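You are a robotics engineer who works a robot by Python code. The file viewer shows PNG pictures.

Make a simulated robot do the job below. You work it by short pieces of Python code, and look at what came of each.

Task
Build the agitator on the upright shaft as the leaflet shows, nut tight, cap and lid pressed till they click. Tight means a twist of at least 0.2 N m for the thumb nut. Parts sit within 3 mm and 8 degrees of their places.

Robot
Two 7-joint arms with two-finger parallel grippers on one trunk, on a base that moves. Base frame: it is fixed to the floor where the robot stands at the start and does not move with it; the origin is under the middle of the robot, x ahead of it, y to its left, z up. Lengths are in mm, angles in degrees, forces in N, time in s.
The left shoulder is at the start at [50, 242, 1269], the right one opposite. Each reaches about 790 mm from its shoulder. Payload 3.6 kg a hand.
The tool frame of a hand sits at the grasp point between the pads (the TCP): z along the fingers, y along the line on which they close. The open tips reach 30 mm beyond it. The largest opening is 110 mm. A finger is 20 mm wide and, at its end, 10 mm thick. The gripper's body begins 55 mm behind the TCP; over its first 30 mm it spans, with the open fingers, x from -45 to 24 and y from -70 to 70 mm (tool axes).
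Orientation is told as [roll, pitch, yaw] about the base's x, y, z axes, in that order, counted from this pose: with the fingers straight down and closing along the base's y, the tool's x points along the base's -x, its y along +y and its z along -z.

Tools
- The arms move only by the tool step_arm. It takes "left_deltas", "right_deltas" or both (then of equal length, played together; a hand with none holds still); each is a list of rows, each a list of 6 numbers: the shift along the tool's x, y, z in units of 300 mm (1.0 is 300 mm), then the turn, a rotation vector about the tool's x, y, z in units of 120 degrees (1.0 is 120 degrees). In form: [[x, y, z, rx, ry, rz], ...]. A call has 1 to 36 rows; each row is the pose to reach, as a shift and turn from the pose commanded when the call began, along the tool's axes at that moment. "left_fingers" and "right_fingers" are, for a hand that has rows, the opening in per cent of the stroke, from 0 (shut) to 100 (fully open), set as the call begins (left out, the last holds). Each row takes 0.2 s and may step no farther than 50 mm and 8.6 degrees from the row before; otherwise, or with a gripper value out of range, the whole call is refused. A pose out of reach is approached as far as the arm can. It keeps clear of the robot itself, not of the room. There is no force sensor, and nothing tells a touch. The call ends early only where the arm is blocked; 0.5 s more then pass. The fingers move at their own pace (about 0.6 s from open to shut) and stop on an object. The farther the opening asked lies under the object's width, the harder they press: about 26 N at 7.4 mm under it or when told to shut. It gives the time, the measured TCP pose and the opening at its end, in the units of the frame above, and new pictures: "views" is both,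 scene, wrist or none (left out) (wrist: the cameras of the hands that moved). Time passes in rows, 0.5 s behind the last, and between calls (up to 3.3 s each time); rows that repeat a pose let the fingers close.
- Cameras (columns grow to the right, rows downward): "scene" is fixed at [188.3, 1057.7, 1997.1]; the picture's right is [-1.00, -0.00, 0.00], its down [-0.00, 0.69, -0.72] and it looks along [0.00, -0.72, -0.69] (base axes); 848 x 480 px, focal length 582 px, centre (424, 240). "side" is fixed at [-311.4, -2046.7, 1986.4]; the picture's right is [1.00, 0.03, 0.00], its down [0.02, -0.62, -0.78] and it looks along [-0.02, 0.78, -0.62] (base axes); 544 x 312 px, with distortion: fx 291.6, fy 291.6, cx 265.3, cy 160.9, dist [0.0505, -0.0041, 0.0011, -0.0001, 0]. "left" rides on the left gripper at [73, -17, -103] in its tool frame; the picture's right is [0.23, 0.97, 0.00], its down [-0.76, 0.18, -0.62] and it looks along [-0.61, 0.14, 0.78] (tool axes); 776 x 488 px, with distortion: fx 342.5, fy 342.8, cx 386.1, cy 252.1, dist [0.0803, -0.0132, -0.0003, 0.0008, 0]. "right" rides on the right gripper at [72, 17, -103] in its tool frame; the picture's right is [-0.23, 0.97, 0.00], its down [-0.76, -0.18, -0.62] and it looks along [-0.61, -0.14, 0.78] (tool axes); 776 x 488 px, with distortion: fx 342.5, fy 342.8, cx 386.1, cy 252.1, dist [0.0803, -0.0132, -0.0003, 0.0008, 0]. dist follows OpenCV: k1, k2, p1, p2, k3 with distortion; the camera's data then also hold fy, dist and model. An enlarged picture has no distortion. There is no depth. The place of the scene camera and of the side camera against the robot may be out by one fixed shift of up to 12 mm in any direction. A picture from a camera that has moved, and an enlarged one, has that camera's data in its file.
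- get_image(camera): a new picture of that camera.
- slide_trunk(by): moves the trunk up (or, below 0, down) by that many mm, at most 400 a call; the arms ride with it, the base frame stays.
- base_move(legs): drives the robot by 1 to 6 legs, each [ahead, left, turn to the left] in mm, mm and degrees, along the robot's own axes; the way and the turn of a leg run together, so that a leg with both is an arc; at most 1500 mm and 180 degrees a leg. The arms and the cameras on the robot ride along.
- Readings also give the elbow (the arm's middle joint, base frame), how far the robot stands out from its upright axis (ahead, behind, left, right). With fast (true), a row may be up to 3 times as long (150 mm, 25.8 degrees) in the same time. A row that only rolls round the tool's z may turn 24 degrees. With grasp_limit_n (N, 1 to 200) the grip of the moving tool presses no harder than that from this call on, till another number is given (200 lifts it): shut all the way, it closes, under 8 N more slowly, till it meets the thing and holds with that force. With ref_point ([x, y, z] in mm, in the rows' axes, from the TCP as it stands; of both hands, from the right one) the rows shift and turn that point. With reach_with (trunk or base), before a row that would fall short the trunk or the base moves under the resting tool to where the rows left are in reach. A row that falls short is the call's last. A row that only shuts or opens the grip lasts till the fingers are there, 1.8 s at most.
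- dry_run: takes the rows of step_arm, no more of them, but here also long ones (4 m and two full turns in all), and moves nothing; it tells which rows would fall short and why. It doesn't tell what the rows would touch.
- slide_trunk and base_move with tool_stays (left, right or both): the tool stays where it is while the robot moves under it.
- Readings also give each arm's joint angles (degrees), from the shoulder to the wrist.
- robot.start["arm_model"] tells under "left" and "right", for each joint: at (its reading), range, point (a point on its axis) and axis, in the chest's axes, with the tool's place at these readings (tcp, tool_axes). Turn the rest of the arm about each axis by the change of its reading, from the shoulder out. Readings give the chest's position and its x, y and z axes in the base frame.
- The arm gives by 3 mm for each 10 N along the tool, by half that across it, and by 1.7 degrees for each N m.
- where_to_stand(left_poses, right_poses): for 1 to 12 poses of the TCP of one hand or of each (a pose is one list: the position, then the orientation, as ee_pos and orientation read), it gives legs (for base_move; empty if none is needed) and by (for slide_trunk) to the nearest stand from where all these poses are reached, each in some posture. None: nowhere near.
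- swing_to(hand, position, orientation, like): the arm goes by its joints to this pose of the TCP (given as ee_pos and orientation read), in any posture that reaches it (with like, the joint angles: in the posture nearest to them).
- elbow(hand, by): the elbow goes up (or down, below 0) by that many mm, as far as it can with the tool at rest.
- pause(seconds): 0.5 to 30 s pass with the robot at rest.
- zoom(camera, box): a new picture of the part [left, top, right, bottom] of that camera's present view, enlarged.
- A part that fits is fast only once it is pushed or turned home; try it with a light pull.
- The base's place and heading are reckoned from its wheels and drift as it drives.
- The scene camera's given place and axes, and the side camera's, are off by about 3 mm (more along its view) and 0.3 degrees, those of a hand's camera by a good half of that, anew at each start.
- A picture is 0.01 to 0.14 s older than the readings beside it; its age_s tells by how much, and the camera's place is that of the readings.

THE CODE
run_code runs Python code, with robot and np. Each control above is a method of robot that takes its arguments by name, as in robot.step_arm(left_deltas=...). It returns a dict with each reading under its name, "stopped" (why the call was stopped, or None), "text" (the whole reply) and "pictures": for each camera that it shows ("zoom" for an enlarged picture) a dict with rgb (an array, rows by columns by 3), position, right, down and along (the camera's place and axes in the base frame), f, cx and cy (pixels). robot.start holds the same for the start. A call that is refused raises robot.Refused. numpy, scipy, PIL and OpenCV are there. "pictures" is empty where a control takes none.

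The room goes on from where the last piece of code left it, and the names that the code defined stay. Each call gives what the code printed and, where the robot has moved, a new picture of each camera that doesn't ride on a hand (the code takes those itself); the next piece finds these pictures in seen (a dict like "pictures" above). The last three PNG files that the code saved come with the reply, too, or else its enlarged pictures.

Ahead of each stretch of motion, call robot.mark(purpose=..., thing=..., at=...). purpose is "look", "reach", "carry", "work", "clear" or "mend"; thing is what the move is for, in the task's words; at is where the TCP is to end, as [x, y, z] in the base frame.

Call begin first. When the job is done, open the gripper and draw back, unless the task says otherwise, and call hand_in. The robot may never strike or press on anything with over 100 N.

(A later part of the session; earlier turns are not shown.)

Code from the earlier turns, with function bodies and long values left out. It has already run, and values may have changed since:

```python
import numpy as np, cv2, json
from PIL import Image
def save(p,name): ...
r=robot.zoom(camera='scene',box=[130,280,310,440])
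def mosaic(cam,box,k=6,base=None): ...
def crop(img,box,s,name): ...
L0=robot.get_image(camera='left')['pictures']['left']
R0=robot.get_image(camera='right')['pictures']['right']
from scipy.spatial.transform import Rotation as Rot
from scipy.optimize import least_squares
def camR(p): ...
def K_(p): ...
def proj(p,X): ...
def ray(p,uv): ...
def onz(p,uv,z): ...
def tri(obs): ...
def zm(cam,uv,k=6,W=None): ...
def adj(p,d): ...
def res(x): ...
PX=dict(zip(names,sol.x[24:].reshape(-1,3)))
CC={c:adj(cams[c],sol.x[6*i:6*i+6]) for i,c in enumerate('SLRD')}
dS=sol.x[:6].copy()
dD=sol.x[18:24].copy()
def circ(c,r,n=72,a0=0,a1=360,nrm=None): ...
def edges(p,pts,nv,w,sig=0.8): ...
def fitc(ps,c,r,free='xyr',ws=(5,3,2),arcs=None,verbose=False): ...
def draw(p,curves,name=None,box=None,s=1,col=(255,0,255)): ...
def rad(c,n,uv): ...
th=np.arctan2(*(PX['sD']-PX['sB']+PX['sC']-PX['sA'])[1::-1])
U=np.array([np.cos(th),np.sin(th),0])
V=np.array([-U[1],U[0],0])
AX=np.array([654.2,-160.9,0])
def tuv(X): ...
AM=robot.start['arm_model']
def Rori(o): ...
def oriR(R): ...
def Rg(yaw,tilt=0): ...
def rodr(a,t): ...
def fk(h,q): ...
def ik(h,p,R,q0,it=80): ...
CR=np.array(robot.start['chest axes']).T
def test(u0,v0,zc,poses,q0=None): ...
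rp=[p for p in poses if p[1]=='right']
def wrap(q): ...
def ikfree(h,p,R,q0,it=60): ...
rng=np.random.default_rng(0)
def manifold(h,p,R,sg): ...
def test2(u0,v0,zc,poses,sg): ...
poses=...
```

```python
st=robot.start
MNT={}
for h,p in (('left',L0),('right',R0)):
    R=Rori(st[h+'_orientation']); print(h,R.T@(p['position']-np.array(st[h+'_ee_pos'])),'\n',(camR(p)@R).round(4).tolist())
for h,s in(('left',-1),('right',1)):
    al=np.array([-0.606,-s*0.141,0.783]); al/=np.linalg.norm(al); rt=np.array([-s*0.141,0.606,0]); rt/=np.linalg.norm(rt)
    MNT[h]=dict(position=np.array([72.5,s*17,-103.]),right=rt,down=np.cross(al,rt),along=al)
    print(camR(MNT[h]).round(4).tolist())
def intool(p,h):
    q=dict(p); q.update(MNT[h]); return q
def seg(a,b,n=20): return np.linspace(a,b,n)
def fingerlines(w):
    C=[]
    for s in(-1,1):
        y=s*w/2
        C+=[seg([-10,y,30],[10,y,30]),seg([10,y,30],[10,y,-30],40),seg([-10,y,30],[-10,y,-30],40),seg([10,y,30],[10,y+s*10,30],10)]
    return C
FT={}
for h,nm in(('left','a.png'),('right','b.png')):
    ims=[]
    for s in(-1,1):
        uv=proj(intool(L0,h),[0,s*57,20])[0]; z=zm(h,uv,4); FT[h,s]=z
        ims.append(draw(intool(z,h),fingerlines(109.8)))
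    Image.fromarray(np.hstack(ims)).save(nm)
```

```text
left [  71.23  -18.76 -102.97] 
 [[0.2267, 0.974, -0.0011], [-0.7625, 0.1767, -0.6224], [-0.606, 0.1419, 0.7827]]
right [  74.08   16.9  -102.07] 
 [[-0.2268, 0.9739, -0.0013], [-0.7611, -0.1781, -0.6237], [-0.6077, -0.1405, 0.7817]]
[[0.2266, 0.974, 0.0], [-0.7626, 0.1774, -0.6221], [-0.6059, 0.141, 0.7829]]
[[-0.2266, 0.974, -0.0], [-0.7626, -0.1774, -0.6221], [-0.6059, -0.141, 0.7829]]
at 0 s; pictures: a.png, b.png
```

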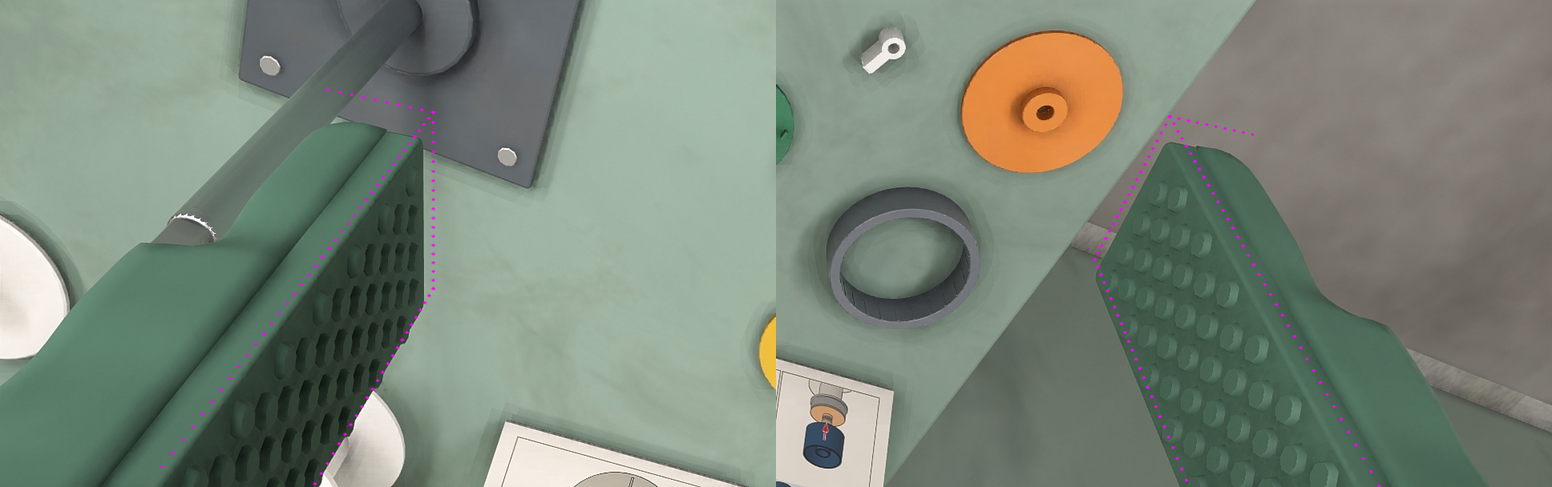

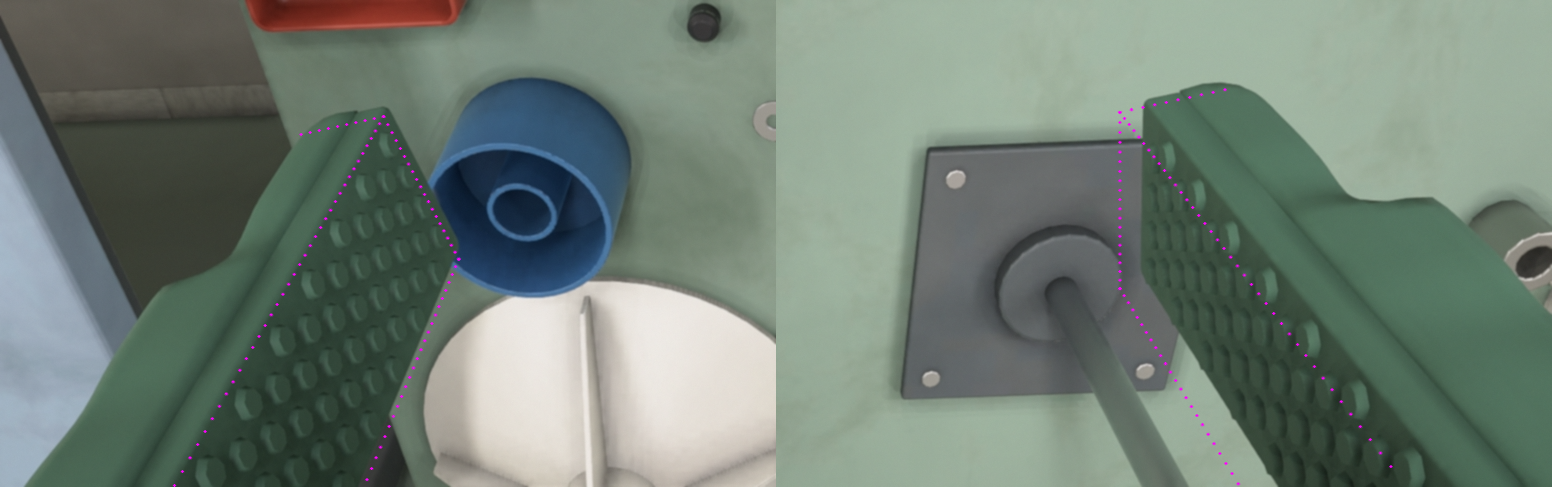

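```python
cor={('left',-1):[(423,139),(423,305)],('left',1):[(390,141),(320,272)],('right',-1):[(386,107),(460,247)],('right',1):[(367,101),(366,271)]}
def resf(x,pr=False):
    out=[]
    for i,h in enumerate(('left','right')):
        d=x[6*i:6*i+6]; out+=list(d[:3]/2)+list(d[3:]/0.17)
        for s in(-1,1):
            q=adj(intool(FT[h,s],h),d)
            e=proj(q,[[x[13],s*(54.9+x[12]),30],[-x[13],s*(54.9+x[12]),30]])-cor[h,s]
            if pr: print(h,s,e.ravel())
            out+=list(e.ravel()/1.5)
    out+=[(x[12]-0.7)/0.7,(x[13]-10)/0.3]
    return np.array(out)
s=least_squares(resf,np.r_[np.zeros(12),0.7,10]); print(s.x); resf(s.x,True)
J=s.jac; print(np.sqrt(np.diag(np.linalg.inv(J.T@J))))
MN0={h:dict(MNT[h]) for h in MNT}
for i,h in enumerate(('left','right')): MNT[h]=adj(MN0[h],s.x[6*i:6*i+6]); print(MNT[h]['position'])
```

```text
[ 2.36 -0.07  0.31 -0.07  0.02  0.08 -0.94 -1.42 -0.35  0.06 -0.01 -0.05  0.89  9.58]
left -1 [-0.35 -0.3   0.66 -0.22]
left 1 [ 0.42 -1.29 -0.73  1.86]
right -1 [ 0.99  1.45 -1.13 -0.98]
right 1 [ 0.48 -0.68 -0.54  0.29]
[0.67 0.51 1.   0.15 0.16 0.1  0.65 0.5  1.   0.15 0.16 0.1  0.41 0.09]
[  74.86  -17.07 -102.69]
[  71.56   15.58 -103.35]
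at 0 s; pictures: none, as the robot has not moved
```

```python
R=Rg(10,45); p=np.array([370.,-260,1040])
q,e,P=ik('right',CR.T@(p-np.array([29.5,0,1270.3])),CR.T@R,[40,45,-60,125,45,-85,70]); print(q,e,oriR(R))
end=AX+U*(-20)+V*(-260)+[0,0,900]
robot.mark(purpose='reach',thing='black seal',at=end.tolist())
r=robot.swing_to(hand='right',position=p.tolist(),orientation=oriR(R).tolist(),like=q.tolist()); print(r['text'])
```

```text
[ 26.42  76.74 -45.63 144.    45.95 -79.36  88.71] 71.3508132950513 [  0. -45.  10.]
Traceback (most recent call last):
  File "code17", line 5, in <module>
    r=robot.swing_to(hand='right',position=p.tolist(),orientation=oriR(R).tolist(),like=q.tolist()); print(r['text'])
Refused: it found no way there; nothing moved
at 0 s; pictures: scene, side
```

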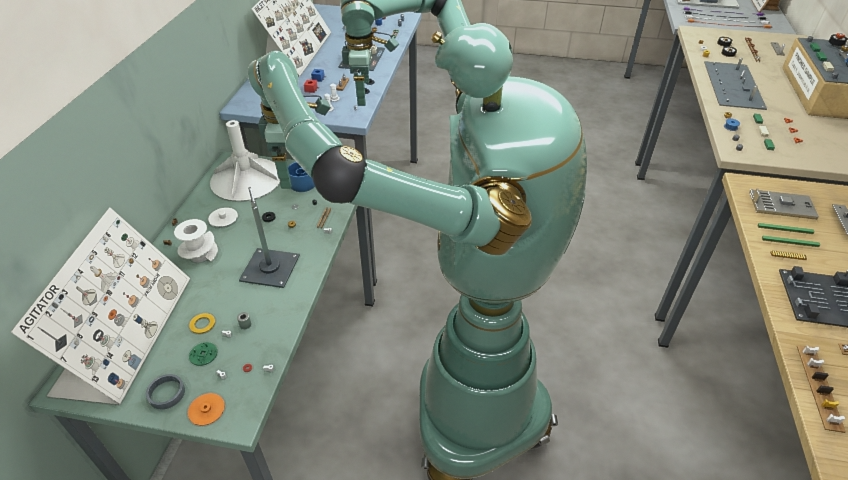

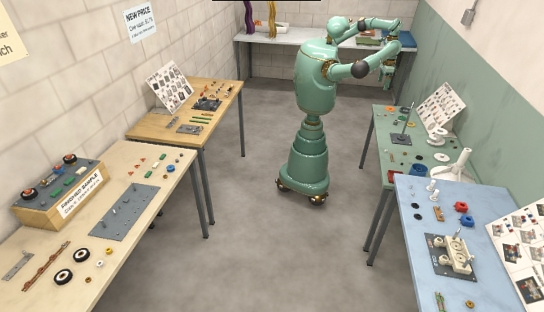

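```python
C0=np.array([29.5,0,1270.3])
for p in ([410.,-250,980],[430.,-240,990]):
    p=np.array(p)
    q,e,P=ik('right',CR.T@(p-C0),CR.T@R,[40,45,-60,125,45,-85,70]); print(q,e,CR@P[3]+C0)
    qa=np.array(AM['right']['at'])
    for t in np.linspace(0,1,9):
        pc,Rc,P,A=fk('right',qa+(q-qa)*t); print('  ',(CR@pc+C0).round(0))
```

```text
[ 24.5   64.8  -49.03 136.37  37.5  -75.08  81.49] 3.6721213527137593e-13 [ 118.35 -514.47 1131.59]
   [ 347. -322. 1249.]
   [ 358. -243. 1211.]
   [ 358. -164. 1200.]
   [ 366. -106. 1212.]
   [ 395.  -84. 1225.]
   [ 438.  -97. 1210.]
   [ 470. -138. 1155.]
   [ 464. -193. 1068.]
   [ 410. -250.  980.]
[ 29.3   61.1  -49.53 134.07  42.02 -78.6   80.04] 4.519310928526392e-13 [ 136.67 -503.96 1121.93]
   [ 347. -322. 1249.]
   [ 360. -241. 1215.]
   [ 361. -159. 1208.]
   [ 371. -100. 1225.]
   [ 403.  -76. 1241.]
   [ 450.  -90. 1229.]
   [ 486. -131. 1172.]
   [ 482. -185. 1082.]
   [ 430. -240.  990.]
at 0 s; pictures: none, as the robot has not moved
```

```python
from scipy.spatial.transform import Slerp
from scipy.ndimage import gaussian_filter1d
CMD={h:(np.array(st[h+'_ee_pos'],float),Rori([0,0,0])) for h in('left','right')}
LOG=[]; last=st
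def plan(h,wps,v=42,w=7.5,blend=25,vend=None,start=None,ease=True):
    """wps: list of (p,R); smooth rows with ease in/out; v mm per row, w deg per row"""
    P=[start or CMD[h]]+[(np.array(p,float),R) for p,R in wps]
    ps=[P[0][0]];Rs=[P[0][1]]
    for (a,Ra),(b,Rb) in zip(P[:-1],P[1:]):
        rv=Rot.from_matrix(Ra.T@Rb).as_rotvec(); L=max(np.linalg.norm(b-a),np.degrees(np.linalg.norm(rv))*v/w); n=max(int(np.ceil(L/0.5)),1)
        ts=np.arange(1,n+1)/n
        ps+=list(a+(b-a)*ts[:,None]); Rs+=list(Ra@Rot.from_rotvec(ts[:,None]*rv).as_matrix())
    ps=np.array(ps); qs=Rot.from_matrix(np.array(Rs)).as_quat()
    for i in range(1,len(qs)):
        if qs[i]@qs[i-1]<0: qs[i]*=-1
    X=np.c_[ps,qs]
    if len(wps)>1 and blend>0:
        m=int(blend*4); Xp=np.r_[np.tile(X[0],(m,1)),X,np.tile(X[-1],(m,1))]; X=gaussian_filter1d(Xp,blend,axis=0,mode='nearest')
    rr=Rot.from_quat(X[:,3:]); ds=np.maximum(np.linalg.norm(np.diff(X[:,:3],axis=0),axis=1)/v,np.degrees((rr[:-1].inv()*rr[1:]).magnitude())/w)
    s=np.r_[0,np.cumsum(ds)]; S=s[-1]
    ve=0.25 if vend is None else vend/v
    n=1
    while True:
        i=np.arange(n); sp=np.minimum(1,np.minimum(0.4*(i+1),ve*1.6**(n-1-i))) if ease else np.ones(n)
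        if sp.sum()>=S: break
        n+=1
    t=np.cumsum(sp)/sp.sum()*S; out=[]
    for ti in t[:-1]:
        x=np.array([np.interp(ti,s,X[:,k]) for k in range(7)]); out.append((x[:3],Rot.from_quat(x[3:]).as_matrix()))
    return out+[P[-1]]
def rows(h,poses,start=None):
    p0,R0=start or CMD[h]
    return [np.r_[R0.T@(p-p0)/300,np.degrees(Rot.from_matrix(R0.T@R).as_rotvec())/120].tolist() for p,R in poses]
def meas(h,r=None):
    r=r or last; return np.array(r[h+'_ee_pos'],float),Rori(r[h+'_orientation'])
def rep(h):
    p,R=meas(h); pc,Rc=CMD[h]
    print(h,'t',last['time_s'],'pos',p,'meas-cmd',(p-pc).round(1),'rot',np.degrees(Rot.from_matrix(R@Rc.T).as_rotvec()),'w',last[h+'_gripper_width'],'q',np.round(last[h+'_joint angles']).astype(int).tolist(),'elb',np.round(last[h+'_elbow']).tolist())
def go(left=None,right=None,lw=None,rw=None,dry=False,**kw):
    global last
    H={h:list(x) for h,x in(('left',left),('right',right)) if x is not None}; n=max(len(x) for x in H.values())
    for h in H: H[h]+= [H[h][-1]]*(n-len(H[h]))
    if dry:
        print(n,'rows',robot.dry_run(**{h+'_deltas':rows(h,H[h][:36]) for h in H})['text']); return
    for k in range(0,n,36):
        a={h+'_deltas':rows(h,H[h][k:k+36]) for h in H}
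        for h,wd in(('left',lw),('right',rw)):
            if wd is not None and k==0: a[h+'_fingers']=float(np.clip(wd/1.1,0,100))
        last=robot.step_arm(**a,**kw)
        for h in H: CMD[h]=H[h][min(k+36,n)-1]
        if last['stopped']: print('STOPPED',last['stopped'],last['text']); break
    for h in H: rep(h); LOG.append((h,CMD[h],meas(h)))
    return last
pl=plan('left',[([360,240,990],Rg(-40,45))]); go(left=pl,dry=True)
```

```text
12 rows every row is in reach
at 0 s; pictures: scene, side
```

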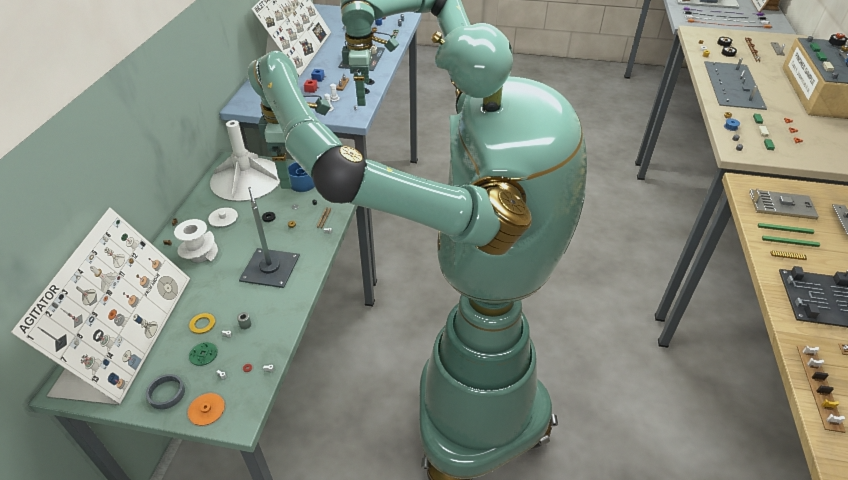

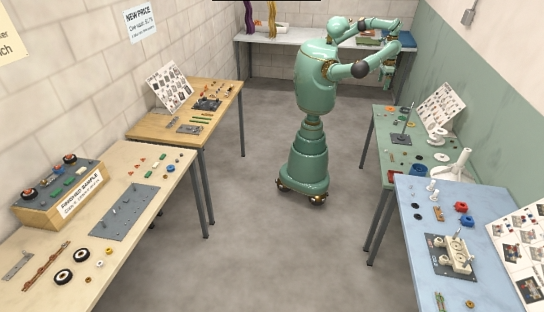

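```python
robot.mark(purpose='reach',thing='grey spacer',at=[360,240,990])
go(left=pl,lw=56)
R=Rg(12,45); p=np.array([410.,-245,980])
q,e,P=ik('right',CR.T@(p-C0),CR.T@R,[40,45,-60,125,45,-85,70]); print(q,e)
robot.mark(purpose='reach',thing='black seal',at=p.tolist())
last=robot.swing_to(hand='right',position=p.tolist(),orientation=oriR(R).tolist(),like=q.tolist()); print(last['text'])
CMD['right']=(p,R); rep('right')
```

```text
left t 2.8 pos [359.4 239.9 987.8] meas-cmd [-0.6 -0.1 -2.2] rot [0.13 0.15 0.  ] w 56.2 q [61, 83, -91, 139, 40, -37, 50] elb [105.0, 551.0, 1230.0]
[ 25.2   64.81 -49.7  136.22  37.81 -73.55  79.4 ] 4.110376765825894e-13
time_s: 7.3
left_ee_pos: [359.7, 239.6, 988.2]
left_orientation: [0.1, -44.7, -39.8]
left_gripper_width: 56.2
left_joint angles: [61.2, 82.7, -91.6, 138.9, 40.2, -37.1, 50.5]
left_elbow: [107.0, 546.6, 1231.2]
right_ee_pos: [410.7, -244.2, 979.4]
right_orientation: [0.2, -45.2, 11.8]
right_gripper_width: 109.7
right_joint angles: [24.4, 64.6, -49.2, 136.3, 37.1, -73.4, 79.5]
right_elbow: [120.9, -512.8, 1131.5]
trunk travel left (down, up): [-384.0, 379.0]
robot x, y, heading: [-1.0, 1.7, -0.1]
stands out: [451.0, 270.0, 612.0, 585.0]
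chest position: [29.8, 0.8, 1271.5]
chest axes: [[0.9966, 0.0, -0.0828], [0.0, 1.0, -0.0001], [0.0828, 0.0001, 0.9966]]
right t 7.3 pos [ 410.7 -244.2  979.4] meas-cmd [ 0.7  0.8 -0.6] rot [ 0.18 -0.17 -0.06] w 109.7 q [24, 65, -49, 136, 37, -73, 80] elb [121.0, -513.0, 1132.0]
at 7 s; pictures: scene, side
```

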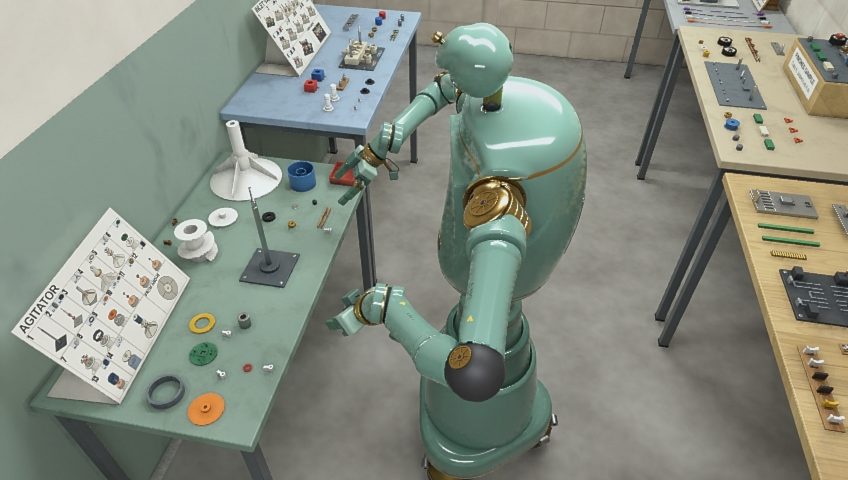

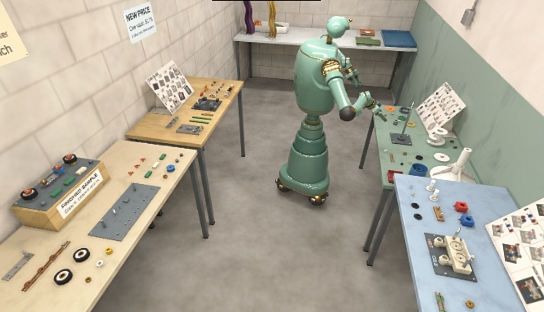

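```python
print('blue corner',tuv(tri([(CC['S'],(1414,172)),(CC['D'],(197,499))])[0]))
def cams_now(h):
    return robot.get_image(camera=h)['pictures'][h]
for h in('left','right'):
    p=cams_now(h); pm,Rm=meas(h); print(h,Rm.T@(p['position']-pm))
robot.mark(purpose='reach',thing='black seal',at=(AX+U*20-V*245+[0,0,840]).tolist())
last=robot.base_move(legs=[[279,-66,-10.5]]); print(last['text'])
last=robot.slide_trunk(by=-140); print(last['text'])
```

```text
blue corner [-149.18 -597.81  854.65]
left [  71.6   -17.08 -102.82]
right [  73.43   16.95 -104.4 ]
time_s: 10.6
left_ee_pos: [669.3, 71.9, 988.9]
left_orientation: [-0.1, -44.7, -50.7]
left_gripper_width: 56.2
left_joint angles: [61.2, 82.7, -91.6, 138.9, 40.2, -37.1, 50.5]
left_elbow: [479.2, 422.4, 1230.7]
right_ee_pos: [627.5, -412.9, 979.1]
right_orientation: [-0.1, -45.2, 1.0]
right_gripper_width: 109.7
right_joint angles: [24.4, 64.6, -49.3, 136.3, 37.2, -73.5, 79.3]
right_elbow: [292.3, -621.7, 1130.7]
trunk travel left (down, up): [-385.0, 379.0]
robot x, y, heading: [273.7, -91.4, -10.7]
stands out: [451.0, 309.0, 612.0, 585.0]
chest position: [300.7, -98.9, 1271.2]
chest axes: [[0.9782, -0.1904, -0.0826], [0.191, 0.9816, 0.0001], [0.0811, -0.0158, 0.9966]]
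time_s: 12.8
left_ee_pos: [672.7, 72.6, 840.9]
left_orientation: [-1.8, -43.6, -49.7]
left_gripper_width: 56.2
left_joint angles: [30.9, 86.3, -59.3, 144.0, 35.6, -37.8, 51.7]
left_elbow: [495.9, 423.3, 1089.6]
right_ee_pos: [626.8, -411.1, 839.7]
right_orientation: [0.0, -45.2, 1.1]
right_gripper_width: 109.7
right_joint angles: [7.8, 60.1, -28.3, 143.9, 35.8, -78.3, 73.1]
right_elbow: [277.5, -609.5, 959.7]
trunk travel left (down, up): [-245.0, 519.0]
robot x, y, heading: [273.5, -91.3, -10.7]
stands out: [451.0, 309.0, 617.0, 579.0]
chest position: [342.6, -106.7, 1132.3]
chest axes: [[0.9614, -0.187, -0.202], [0.1909, 0.9816, -0.0001], [0.1983, -0.0385, 0.9794]]
at 13 s; pictures: scene, side
```

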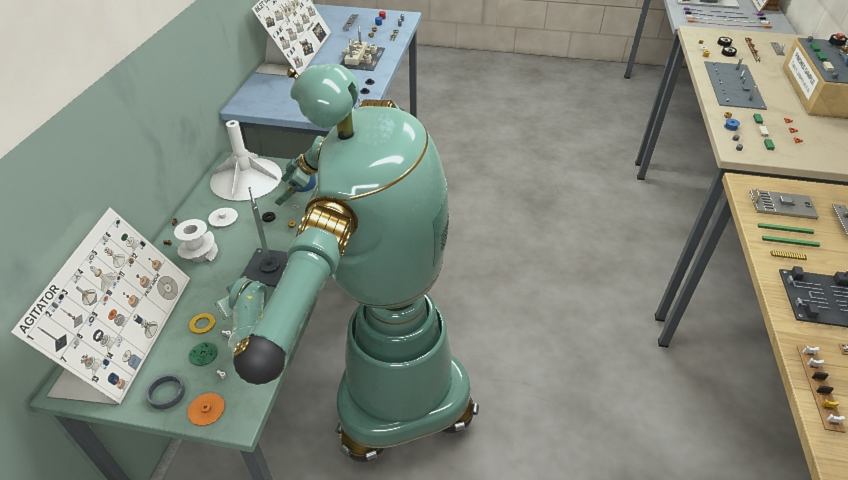

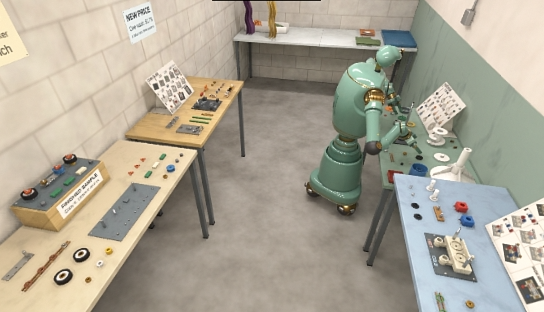

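```python
def chest(r=None):
    r=r or last; return np.array(r['chest position']),np.array(r['chest axes']).T
TH=np.degrees(th)
def T(u,v,z): return AX+U*u+V*v+np.array([0,0,z])
def test3(poses,back=0):
    c,Rc=chest(); c=c-U*back
    for nm,h,g,yaw,tilt,d in poses:
        R=Rg(yaw+TH,tilt); p=T(*g)-R[:,2]*d
        o=manifold(h,Rc.T@(p-c),Rc.T@R,-1)
        if not o: print('%-10s'%nm,'none'); continue
        m,q,e=max(o,key=lambda a:a[0]); print('%-10s'%nm,h[0],'margin %.0f'%m,'n',sum(a[0]>0 for a in o),q.round(0),tuv(Rc@e+c).round(0))
poses[3]=('spacer','left',(-15,218,740),-40,45,15)
print(tuv(chest()[0]))
for b in(0,55): print(b); test3(poses,b)
z=robot.zoom(camera='side',box=[300,20,480,200])['pictures']['zoom']; z=adj(z,dD)
grid=[np.array([T(u,0,zz) for zz in np.arange(700,1500,20)]) for u in (0,-100,-200)]+[np.array([T(u,0,zz) for u in np.arange(-400,100,10)]) for zz in (720,1000,1300)]
draw(z,grid,'a.png',box=[0,0,340,312],s=3.5)
```

```text
[-316.26   -3.75 1132.3 ]
0
seal       r margin 23 n 37 [ -2.   5.  -4. 121.  28. -73.  15.] [-344. -269.  819.]
sealtop    r margin 1 n 25 [  79.   11.  -54.  143.  119. -159.  134.] [  -7. -286. 1023.]
sealbot    r margin 19 n 35 [ -7.  -1. -33. 125.  16. -77.  13.] [-373. -221.  825.]
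spacer     l margin 14 n 38 [-16.   8.  12. 130.  68. -85. -21.] [-411.  286.  841.]
sptop      l margin -2 n 0 [  75.   12.  -52.  146.  114. -161.  132.] [ -10.  276. 1004.]
spbot      l margin 17 n 34 [-11.  -5. -29. 127.  16. -70.   4.] [-389.  199.  832.]
agit       r margin 42 n 41 [ 43.  53. -31. 102.  38. -65.  65.] [-176. -487.  971.]
agtop      r margin 13 n 21 [ 104.    9.  -42.  131.  120. -147.  124.] [  10. -278. 1165.]
agbot      r margin 0 n 36 [  38.   20.  -62.  144.   31. -104.   72.] [-156. -330.  863.]
yellow     l margin 24 n 36 [ -1.   4.  -2. 120.  20. -73.  25.] [-334.  257.  818.]
yelbot     l margin 4 n 36 [ 126.   -2. -142.  140.   37.  -78.  162.] [  -3.  205. 1238.]
auger      r margin 37 n 28 [ 87.  14. -92.  81.  73. -74.  76.] [  -0. -295. 1049.]
augtop     r margin 25 n 21 [ 120.   14.  -65.  119.  138. -131.  133.] [ -11. -297. 1240.]
green      l margin 38 n 40 [  27.   46.  -25.  106.   90. -121.   71.] [-208.  453.  917.]
ring       l margin 59 n 41 [  36.   58.  -31.   85.   94. -103.   44.] [-196.  493.  977.]
p4         l margin 5 n 38 [ -19.   19.   18.  139.   85. -145.   62.] [-417.  351.  863.]
p1         r margin 3 n 33 [   0.   26.  -30.  141.   85. -156.  110.] [-333. -368.  842.]
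top        l margin 16 n 20 [ 124.   15.  -89.  108.  148. -110.  129.] [  -9.  289. 1246.]
top        r margin -59 n 0 [  55.  -82.   14.  106.   -4. -179.   68.] [-243.   62. 1113.]
lid        r margin 40 n 36 [ 83.  17. -91.  50. 106. -88.  59.] [  -9. -313. 1031.]
lidtop     r margin 7 n 13 [ 129.   12.  -85.  101.  157. -117.  130.] [ -23. -286. 1272.]
cup        r margin 40 n 32 [  35.   66.  -38.  104.   97. -101.   59.] [-223. -524. 1007.]
55
seal       r margin 33 n 36 [  9.  12. -10. 111.  29. -72.  25.] [-339. -308.  822.]
sealtop    r margin -29 n 0 [  31.  -52.  -21.  135.   50. -176.   45.] [-266.    5.  963.]
sealbot    r margin 27 n 33 [  9.   5. -37. 117.  23. -79.  25.] [-347. -256.  816.]
spacer     l margin 21 n 32 [ -5.  37.  -8. 123.  61. -62.  -1.] [-393.  422.  879.]
sptop      l margin 7 n 29 [  68.   11.  -45.  137.   96. -147.  104.] [-80. 277. 976.]
spbot      l margin 24 n 34 [  5.   4. -33. 120.  21. -73.  19.] [-361.  243.  815.]
agit       r margin 56 n 41 [ 56.  48. -41.  88.  38. -59.  61.] [-186. -467.  984.]
agtop      r margin 21 n 23 [  97.    8.  -39.  123.  108. -141.  106.] [ -42. -274. 1128.]
agbot      r margin 9 n 34 [ 32.  13. -47. 135.  34. -97.  53.] [-230. -296.  845.]
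yellow     l margin 34 n 36 [ 10.  11.  -9. 110.  22. -73.  34.] [-329.  295.  821.]
yelbot     l margin 12 n 35 [  13.   -4.  -32.  132.   35. -110.   31.] [-320.  199.  819.]
auger      r margin 30 n 28 [ 87.   7. -90.  62.  77. -68.  61.] [ -51. -259. 1051.]
augtop     r margin 33 n 23 [ 119.   16.  -69.  111.  130. -125.  119.] [ -65. -307. 1232.]
green      l margin 51 n 42 [  45.   48.  -43.   93.   91. -110.   65.] [-207.  455.  954.]
ring       l margin 67 n 54 [ 56.  54. -51.  69.  96. -97.  38.] [-194.  476.  996.]
p4         l margin 12 n 36 [  -7.   25.   11.  132.   90. -148.   70.] [-413.  377.  855.]
p1         r margin 12 n 27 [  15.   31.  -35.  132.   90. -149.  111.] [-316. -391.  854.]
top        l margin 17 n 20 [ 118.   14.  -86.   97.  147. -118.  125.] [ -54.  282. 1220.]
top        r margin 17 n 20 [ 116.   11.  -83.   95.  147. -121.  127.] [ -54. -280. 1210.]
lid        none
lidtop     r margin 8 n 15 [ 126.   10.  -86.   89.  156. -122.  123.] [ -70. -276. 1258.]
cup        r margin 53 n 41 [  48.   58.  -45.   91.   98. -105.   56.] [-233. -501.  995.]
at 13 s; pictures: a.png
```

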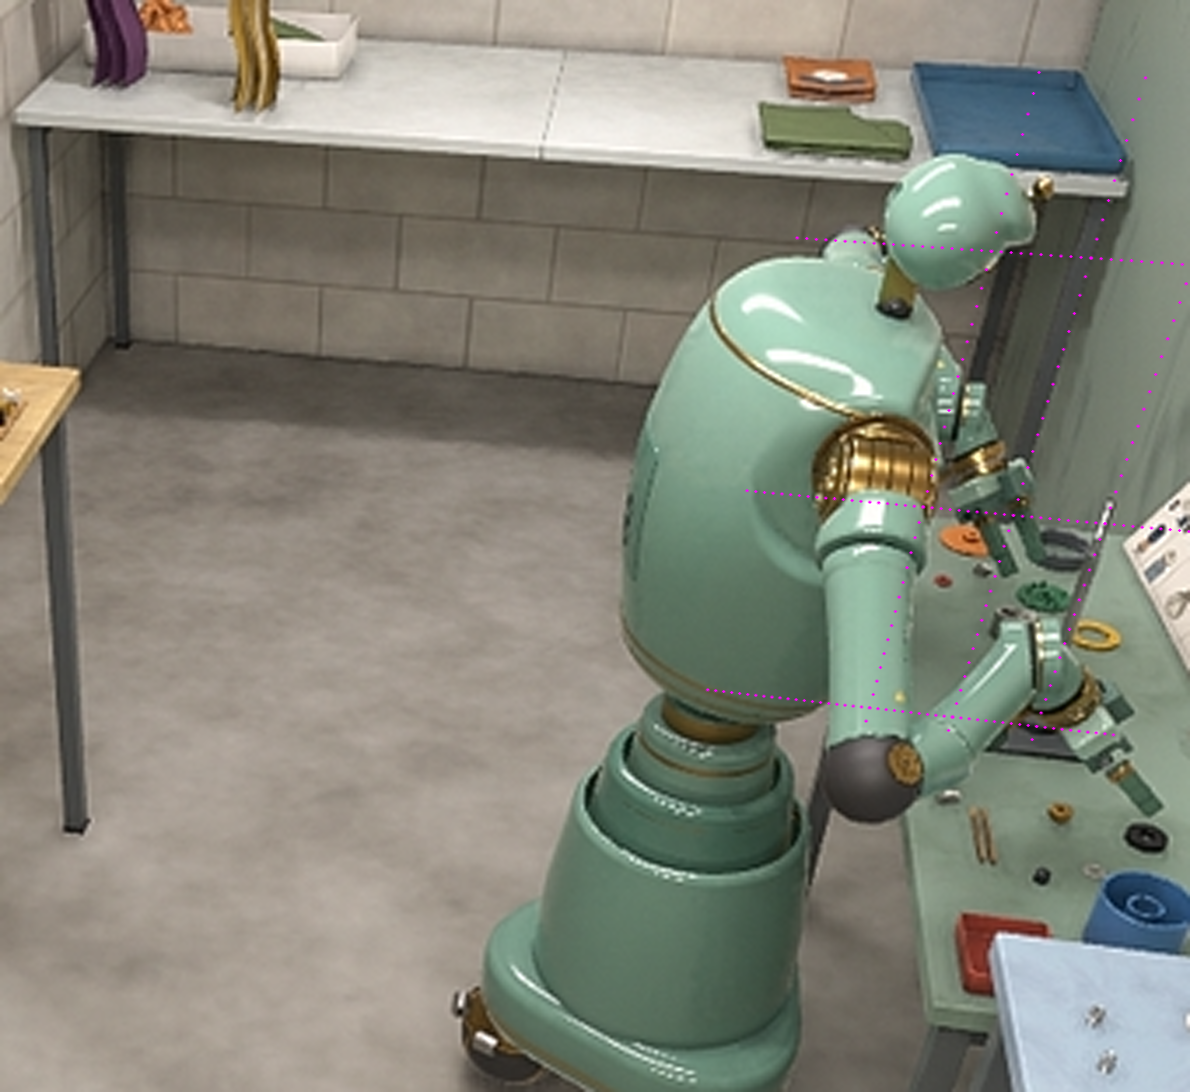

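```python
robot.mark(purpose='mend',thing='stand for the shaft (too near after the trunk bowed)',at=last['right_ee_pos'])
last=robot.base_move(legs=[[-75,0,0]],tool_stays='both'); print(last['text'])
PL=cams_now('left');PR=cams_now('right')
for h,p in(('left',PL),('right',PR)):
    pm,Rm=meas(h); print(h,Rm.T@(p['position']-pm))
Image.fromarray(np.hstack([PL['rgb'],PR['rgb']])).save('a.png')
```

```text
time_s: 15.0
left_ee_pos: [674.3, 72.0, 839.6]
left_orientation: [-1.8, -43.5, -49.7]
left_gripper_width: 56.2
left_joint angles: [41.1, 75.6, -57.6, 131.5, 58.1, -43.2, 35.0]
left_elbow: [456.7, 415.9, 1048.9]
right_ee_pos: [628.3, -412.7, 838.1]
right_orientation: [-0.2, -45.0, 1.0]
right_gripper_width: 109.7
right_joint angles: [22.6, 52.3, -31.4, 130.6, 44.7, -78.9, 64.0]
right_elbow: [256.9, -578.1, 931.2]
trunk travel left (down, up): [-244.0, 519.0]
robot x, y, heading: [197.5, -81.1, -11.0]
stands out: [526.0, 307.0, 608.0, 556.0]
chest position: [269.1, -93.3, 1131.1]
chest axes: [[0.9611, -0.1877, -0.2028], [0.1917, 0.9814, 0.0], [0.199, -0.0389, 0.9792]]
left [  70.95  -19.64 -102.05]
right [  72.93   15.53 -105.09]
at 15 s; pictures: scene, side, a.png
```

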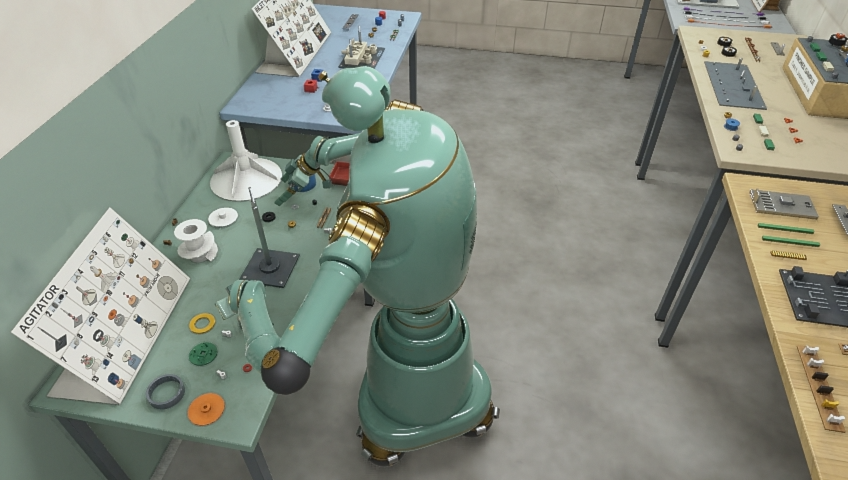

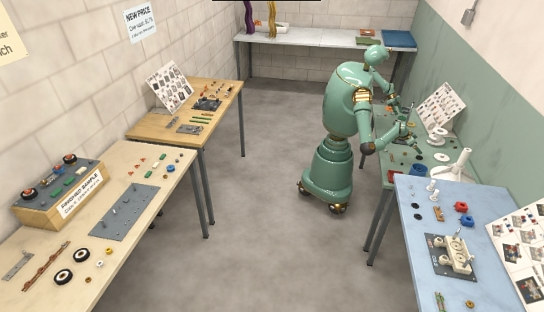

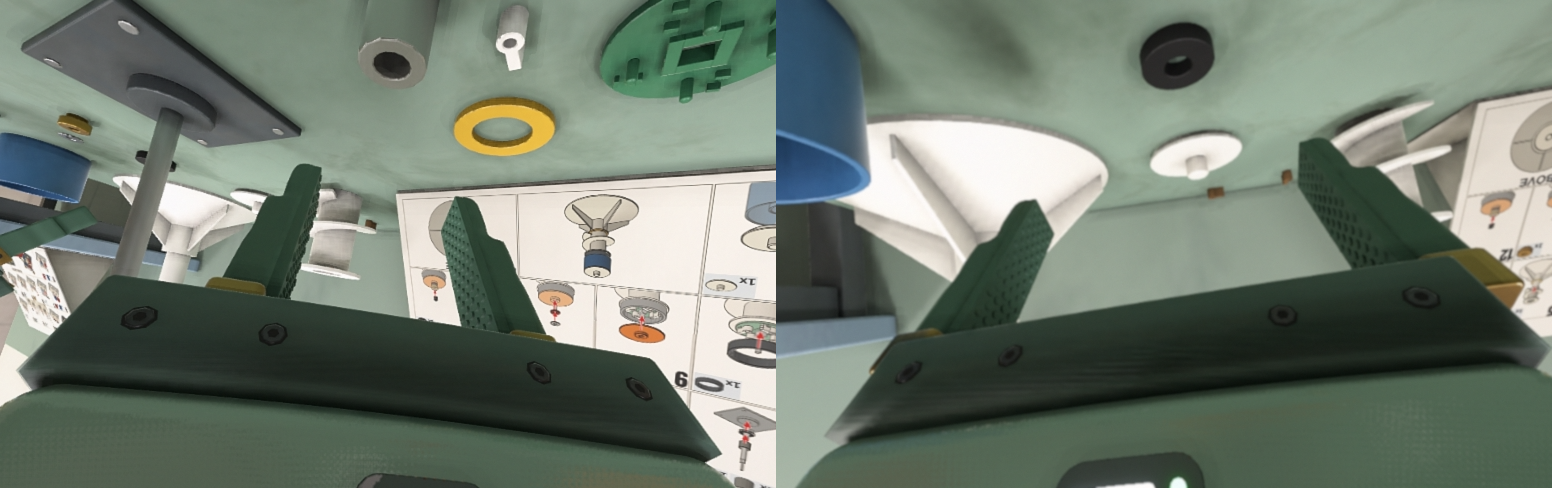

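```python
def camtcp(h,p):
    """second, independent estimate of tool rotation from the picture's given axes"""
    return camR(p).T@camR(MN0[h])
for h,p in(('left',PL),('right',PR)):
    pm,Rm=meas(h); R2=camtcp(h,p); print(h,np.degrees(Rot.from_matrix(R2@Rm.T).as_rotvec()))
    CMD[h]=(pm,Rot.from_matrix(np.array([Rm,R2])).mean().as_matrix())
LOG=[]
def own(p,h,pose=None):
    pc,Rc=pose or CMD[h]; q={k:v for k,v in p.items() if not k.startswith('_')}
    q['position']=pc+Rc@MNT[h]['position']
    for k in('right','down','along'): q[k]=Rc@MNT[h][k]
    q['pose']=(pc,Rc); q['hand']=h
    return q
def hp(h,X,size=None,k=None,pose=None):
    b=own(L0,h,pose); uv=proj(b,X)[0]
    if k is None:
        d=(np.asarray(X)-b['position'])@b['along']; k=float(np.clip(488/(size*342.5/d*1.15),1,6))
    return own(zm(h,uv,k),h,pose)
def fp(cam,X,k=6):
    d=dS if cam=='scene' else dD
    b=adj(robot.start['pictures'][cam],d); return adj(zm(cam,proj(b,X)[0],k),d)
def fitm(ps,circles,c0,free='xyz',ws=(8,4,2.5,2),extra=None,nrm=None):
    """circles: list of dict(r,dz,arcs,fr(ee radius),fz); common centre c"""
    if isinstance(ps,dict): ps=[ps]
    N=np.eye(3) if nrm is None else nrm
    x=np.r_[c0,0.,0.,[v for C in circles for v in(C['r'],C.get('dz',0))]].astype(float)
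    idx=['xyzab'.index(k) for k in free]+[5+2*i for i,C in enumerate(circles) if C.get('fr')]+[6+2*i for i,C in enumerate(circles) if C.get('fz')]
    def pts(x,i,u):
        M=Rot.from_rotvec(np.radians([x[3],x[4],0])).as_matrix()@N
        return x[:3]+(x[5+2*i]*u+[0,0,x[6+2*i]])@M.T
    for w in ws:
        E=[]
        for p in ps:
            az=np.degrees(np.arctan2(*(p['position']-x[:3])[1::-1]))
            for i,C in enumerate(circles):
                an=np.concatenate([np.arange(a,b,2.) for a,b in C.get('arcs',[(0,360)])])+(0 if C.get('abs') else az); u=np.c_[np.cos(np.radians(an)),np.sin(np.radians(an)),0*an]
                q=proj(p,pts(x,i,u)); tg=proj(p,pts(x,i,u+0.001*np.c_[-u[:,1],u[:,0],0*an]))-q
                nv=np.c_[tg[:,1],-tg[:,0]]; nv/=np.linalg.norm(nv,axis=1)[:,None]
                e,ok,s=edges(p,q,nv,w,1.0); E.append((p,i,u[ok],e[ok],nv[ok]))
        def f(v):
            y=x.copy(); y[idx]=v
            return np.concatenate([((proj(p,pts(y,i,u))-e)*nv).sum(1) for p,i,u,e,nv in E if len(u)])
        s=least_squares(f,x[idx],loss='cauchy',f_scale=0.7); x[idx]=s.x
    u=circ([0,0,0],1,60)
    return dict(c=x[:3],tilt=x[3:5],rz=x[5:].reshape(-1,2),med=round(float(np.median(np.abs(s.fun))),2),n=len(s.fun),inl=int((np.abs(s.fun)<1).sum()),curves=[pts(x,i,u) for i in range(len(circles))])
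def pf(n,F): print(n,'c',F['c'],'tilt',F['tilt'],'r,dz',F['rz'].round(2).tolist(),'med',F['med'],'inl',F['inl'],'/',F['n'])
zr=hp('right',PX['seal'],70); zl=hp('left',PX['spacer'],60)
Image.fromarray(np.hstack([draw(zl,[circ(PX['spacer'],16),circ(PX['spacer'],8.5)]),draw(zr,[circ(PX['seal'],22),circ(PX['seal'],8.5)])])).save('a.png')
```

```text
left [0.03 0.02 0.03]
right [ 0.06 -0.04  0.17]
at 15 s; pictures: a.png
```

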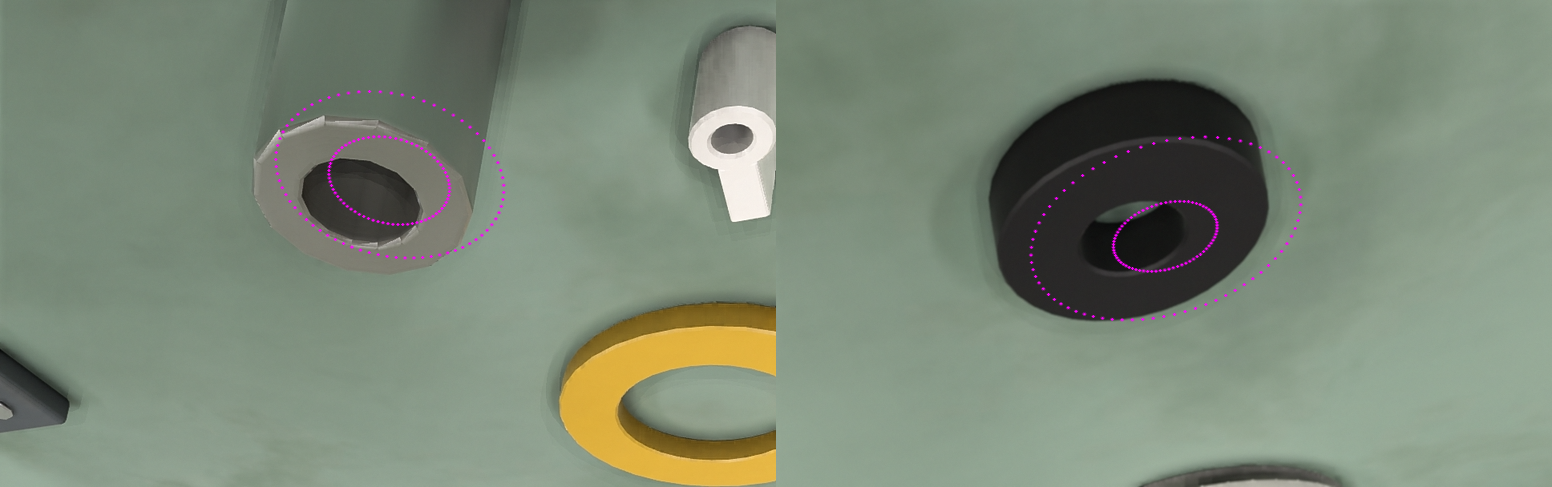

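```python
NEAR=[(-75,75)];FAR=[(100,260)]
c=onz(zr,(1133-776,236),727)
F=fitm(zr,[dict(r=22,arcs=FAR),dict(r=22,dz=-9,arcs=NEAR,fz=1),dict(r=22,arcs=NEAR,dz=-0.3,fz=1)],c,ws=(12,6,3,2)); pf('seal',F); Fs=F
c=onz(zl,(362,200),755)
F2=fitm(zl,[dict(r=15.6),dict(r=8.5,fr=1)],c,ws=(12,6,4,3)); pf('spacer',F2)
zy=hp('left',PX['yellow']+[-3,-3,0],80)
F3=fitm(zy,[dict(r=34),dict(r=20.6,fr=1),dict(r=34,dz=-5,arcs=NEAR,fz=1)],PX['yellow']+F2['c']-[680,56.1,754.7],ws=(12,6,4,3)); pf('yellow',F3)
zb=hp('left',AX+[0,0,730],170)
Image.fromarray(np.vstack([np.hstack([draw(zl,F2['curves']),draw(zr,F['curves'])]),np.hstack([draw(zy,F3['curves']),draw(zb,[[PX[k] for k in('sA','sB','sC','sD')]])])])).save('a.png')
```

```text
seal c [ 701.64 -397.02  726.8 ] tilt [0. 0.] r,dz [[22.0, 0.0], [22.0, -9.38], [22.0, -0.25]] med 0.25 inl 212 / 215
spacer c [679.3   51.67 756.28] tilt [0. 0.] r,dz [[15.6, 0.0], [8.43, 0.0]] med 0.49 inl 259 / 331
yellow c [799.15  48.04 725.91] tilt [0. 0.] r,dz [[34.0, 0.0], [20.6, 0.0], [34.0, -5.35]] med 0.26 inl 398 / 435
at 15 s; pictures: a.png
```

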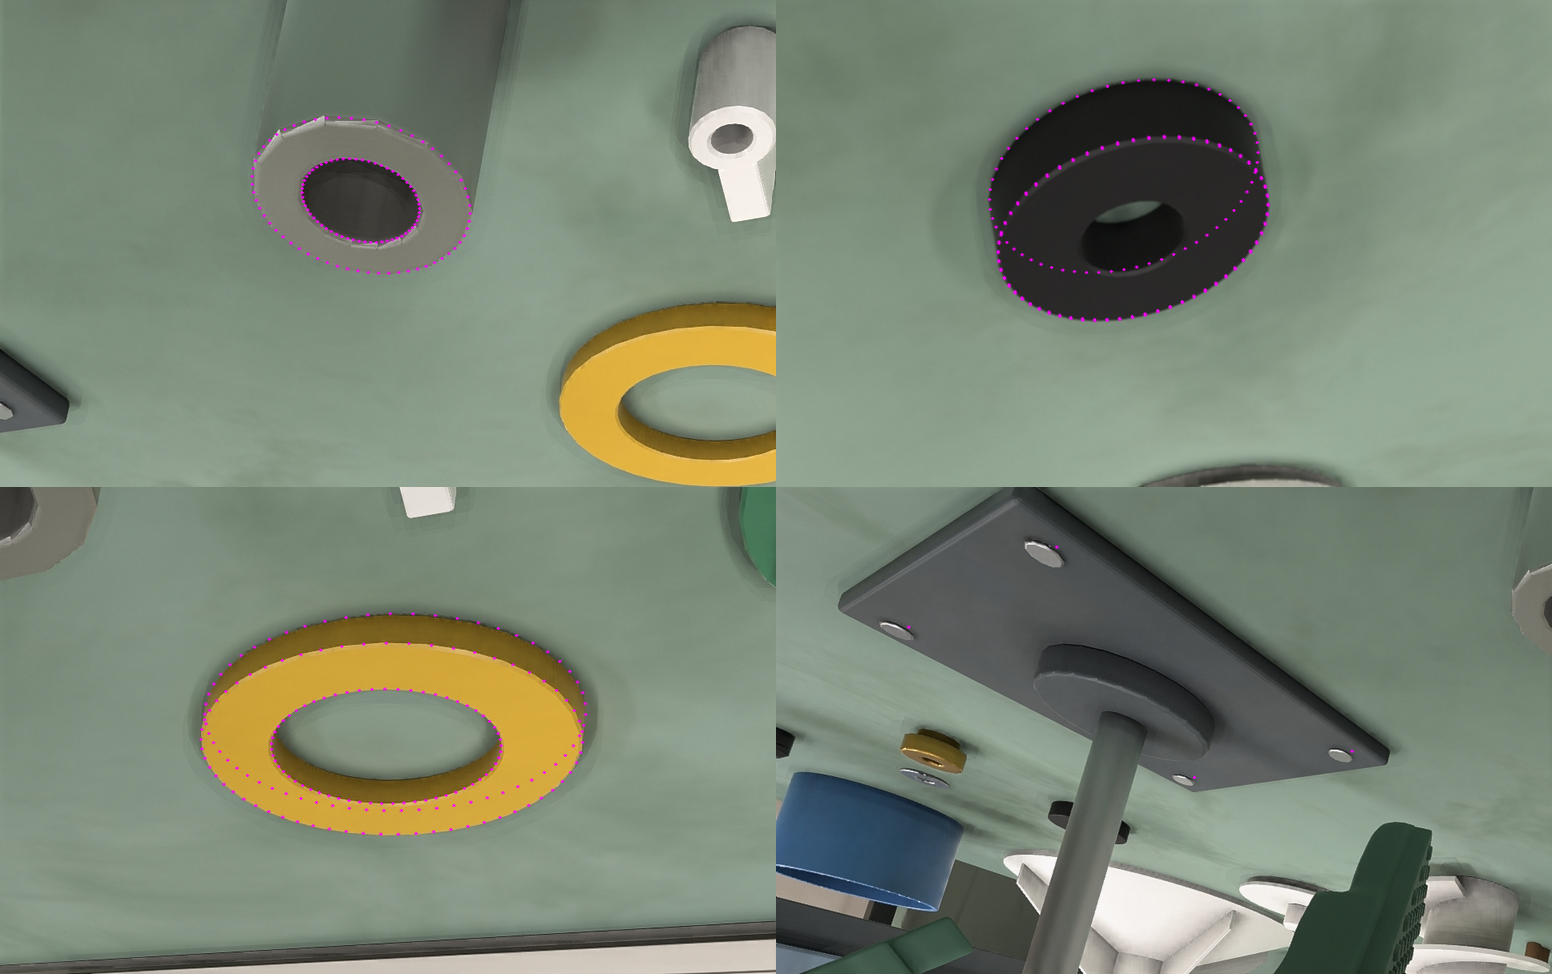

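```python
def at(X,R,tp): return (np.asarray(X,float)-R@np.array(tp,float),R)
Rr=Rg(1,45); Rl=Rg(-50,45)
seal=Fs['c'].copy(); spc=F2['c'].copy()
gr=at([seal[0],seal[1],717.6+14],Rr,[10,0,30]); gl=at(spc-[0,0,12],Rl,[0,0,18])
robot.mark(purpose='reach',thing='black seal and grey spacer',at=gr[0].tolist())
go(left=plan('left',[gl],v=30,vend=4),right=plan('right',[gr],v=30,vend=5),lw=50,rw=62)
zr=hp('right',seal,80); zl=hp('left',spc,70)
F=fitm(zr,[dict(r=22,arcs=[(140,220)]),dict(r=22,dz=-9.2,arcs=NEAR),dict(r=22,arcs=NEAR)],seal,ws=(12,6,3,2)); pf('seal',F)
F2=fitm(zl,[dict(r=15.6,arcs=[(-60,60),(140,220)]),dict(r=8.45)],spc,ws=(12,6,4,3)); pf('spacer',F2)
Image.fromarray(np.hstack([draw(zl,F2['curves']),draw(zr,F['curves'])])).save('a.png')
```

```text
left t 16.9 pos [670.4  61.6 756.9] meas-cmd [-0.7  0.2 -0.1] rot [ 0.26  0.31 -0.17] w 50.5 q [31, 66, -59, 122, 39, -36, 37] elb [447.0, 397.0, 991.0]
right t 16.9 pos [ 686.5 -397.7  762.4] meas-cmd [-1.  -0.4  2.5] rot [-0.   0.2  0. ] w 61.7 q [27, 39, -38, 110, 34, -67, 55] elb [296.0, -533.0, 890.0]
seal c [ 699.75 -396.76  727.66] tilt [0. 0.] r,dz [[22.0, 0.0], [22.0, -9.2], [22.0, 0.0]] med 0.5 inl 169 / 175
spacer c [693.21  36.58 754.01] tilt [0. 0.] r,dz [[15.6, 0.0], [8.45, 0.0]] med 0.55 inl 185 / 253
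at 17 s; pictures: scene, side, a.png
```

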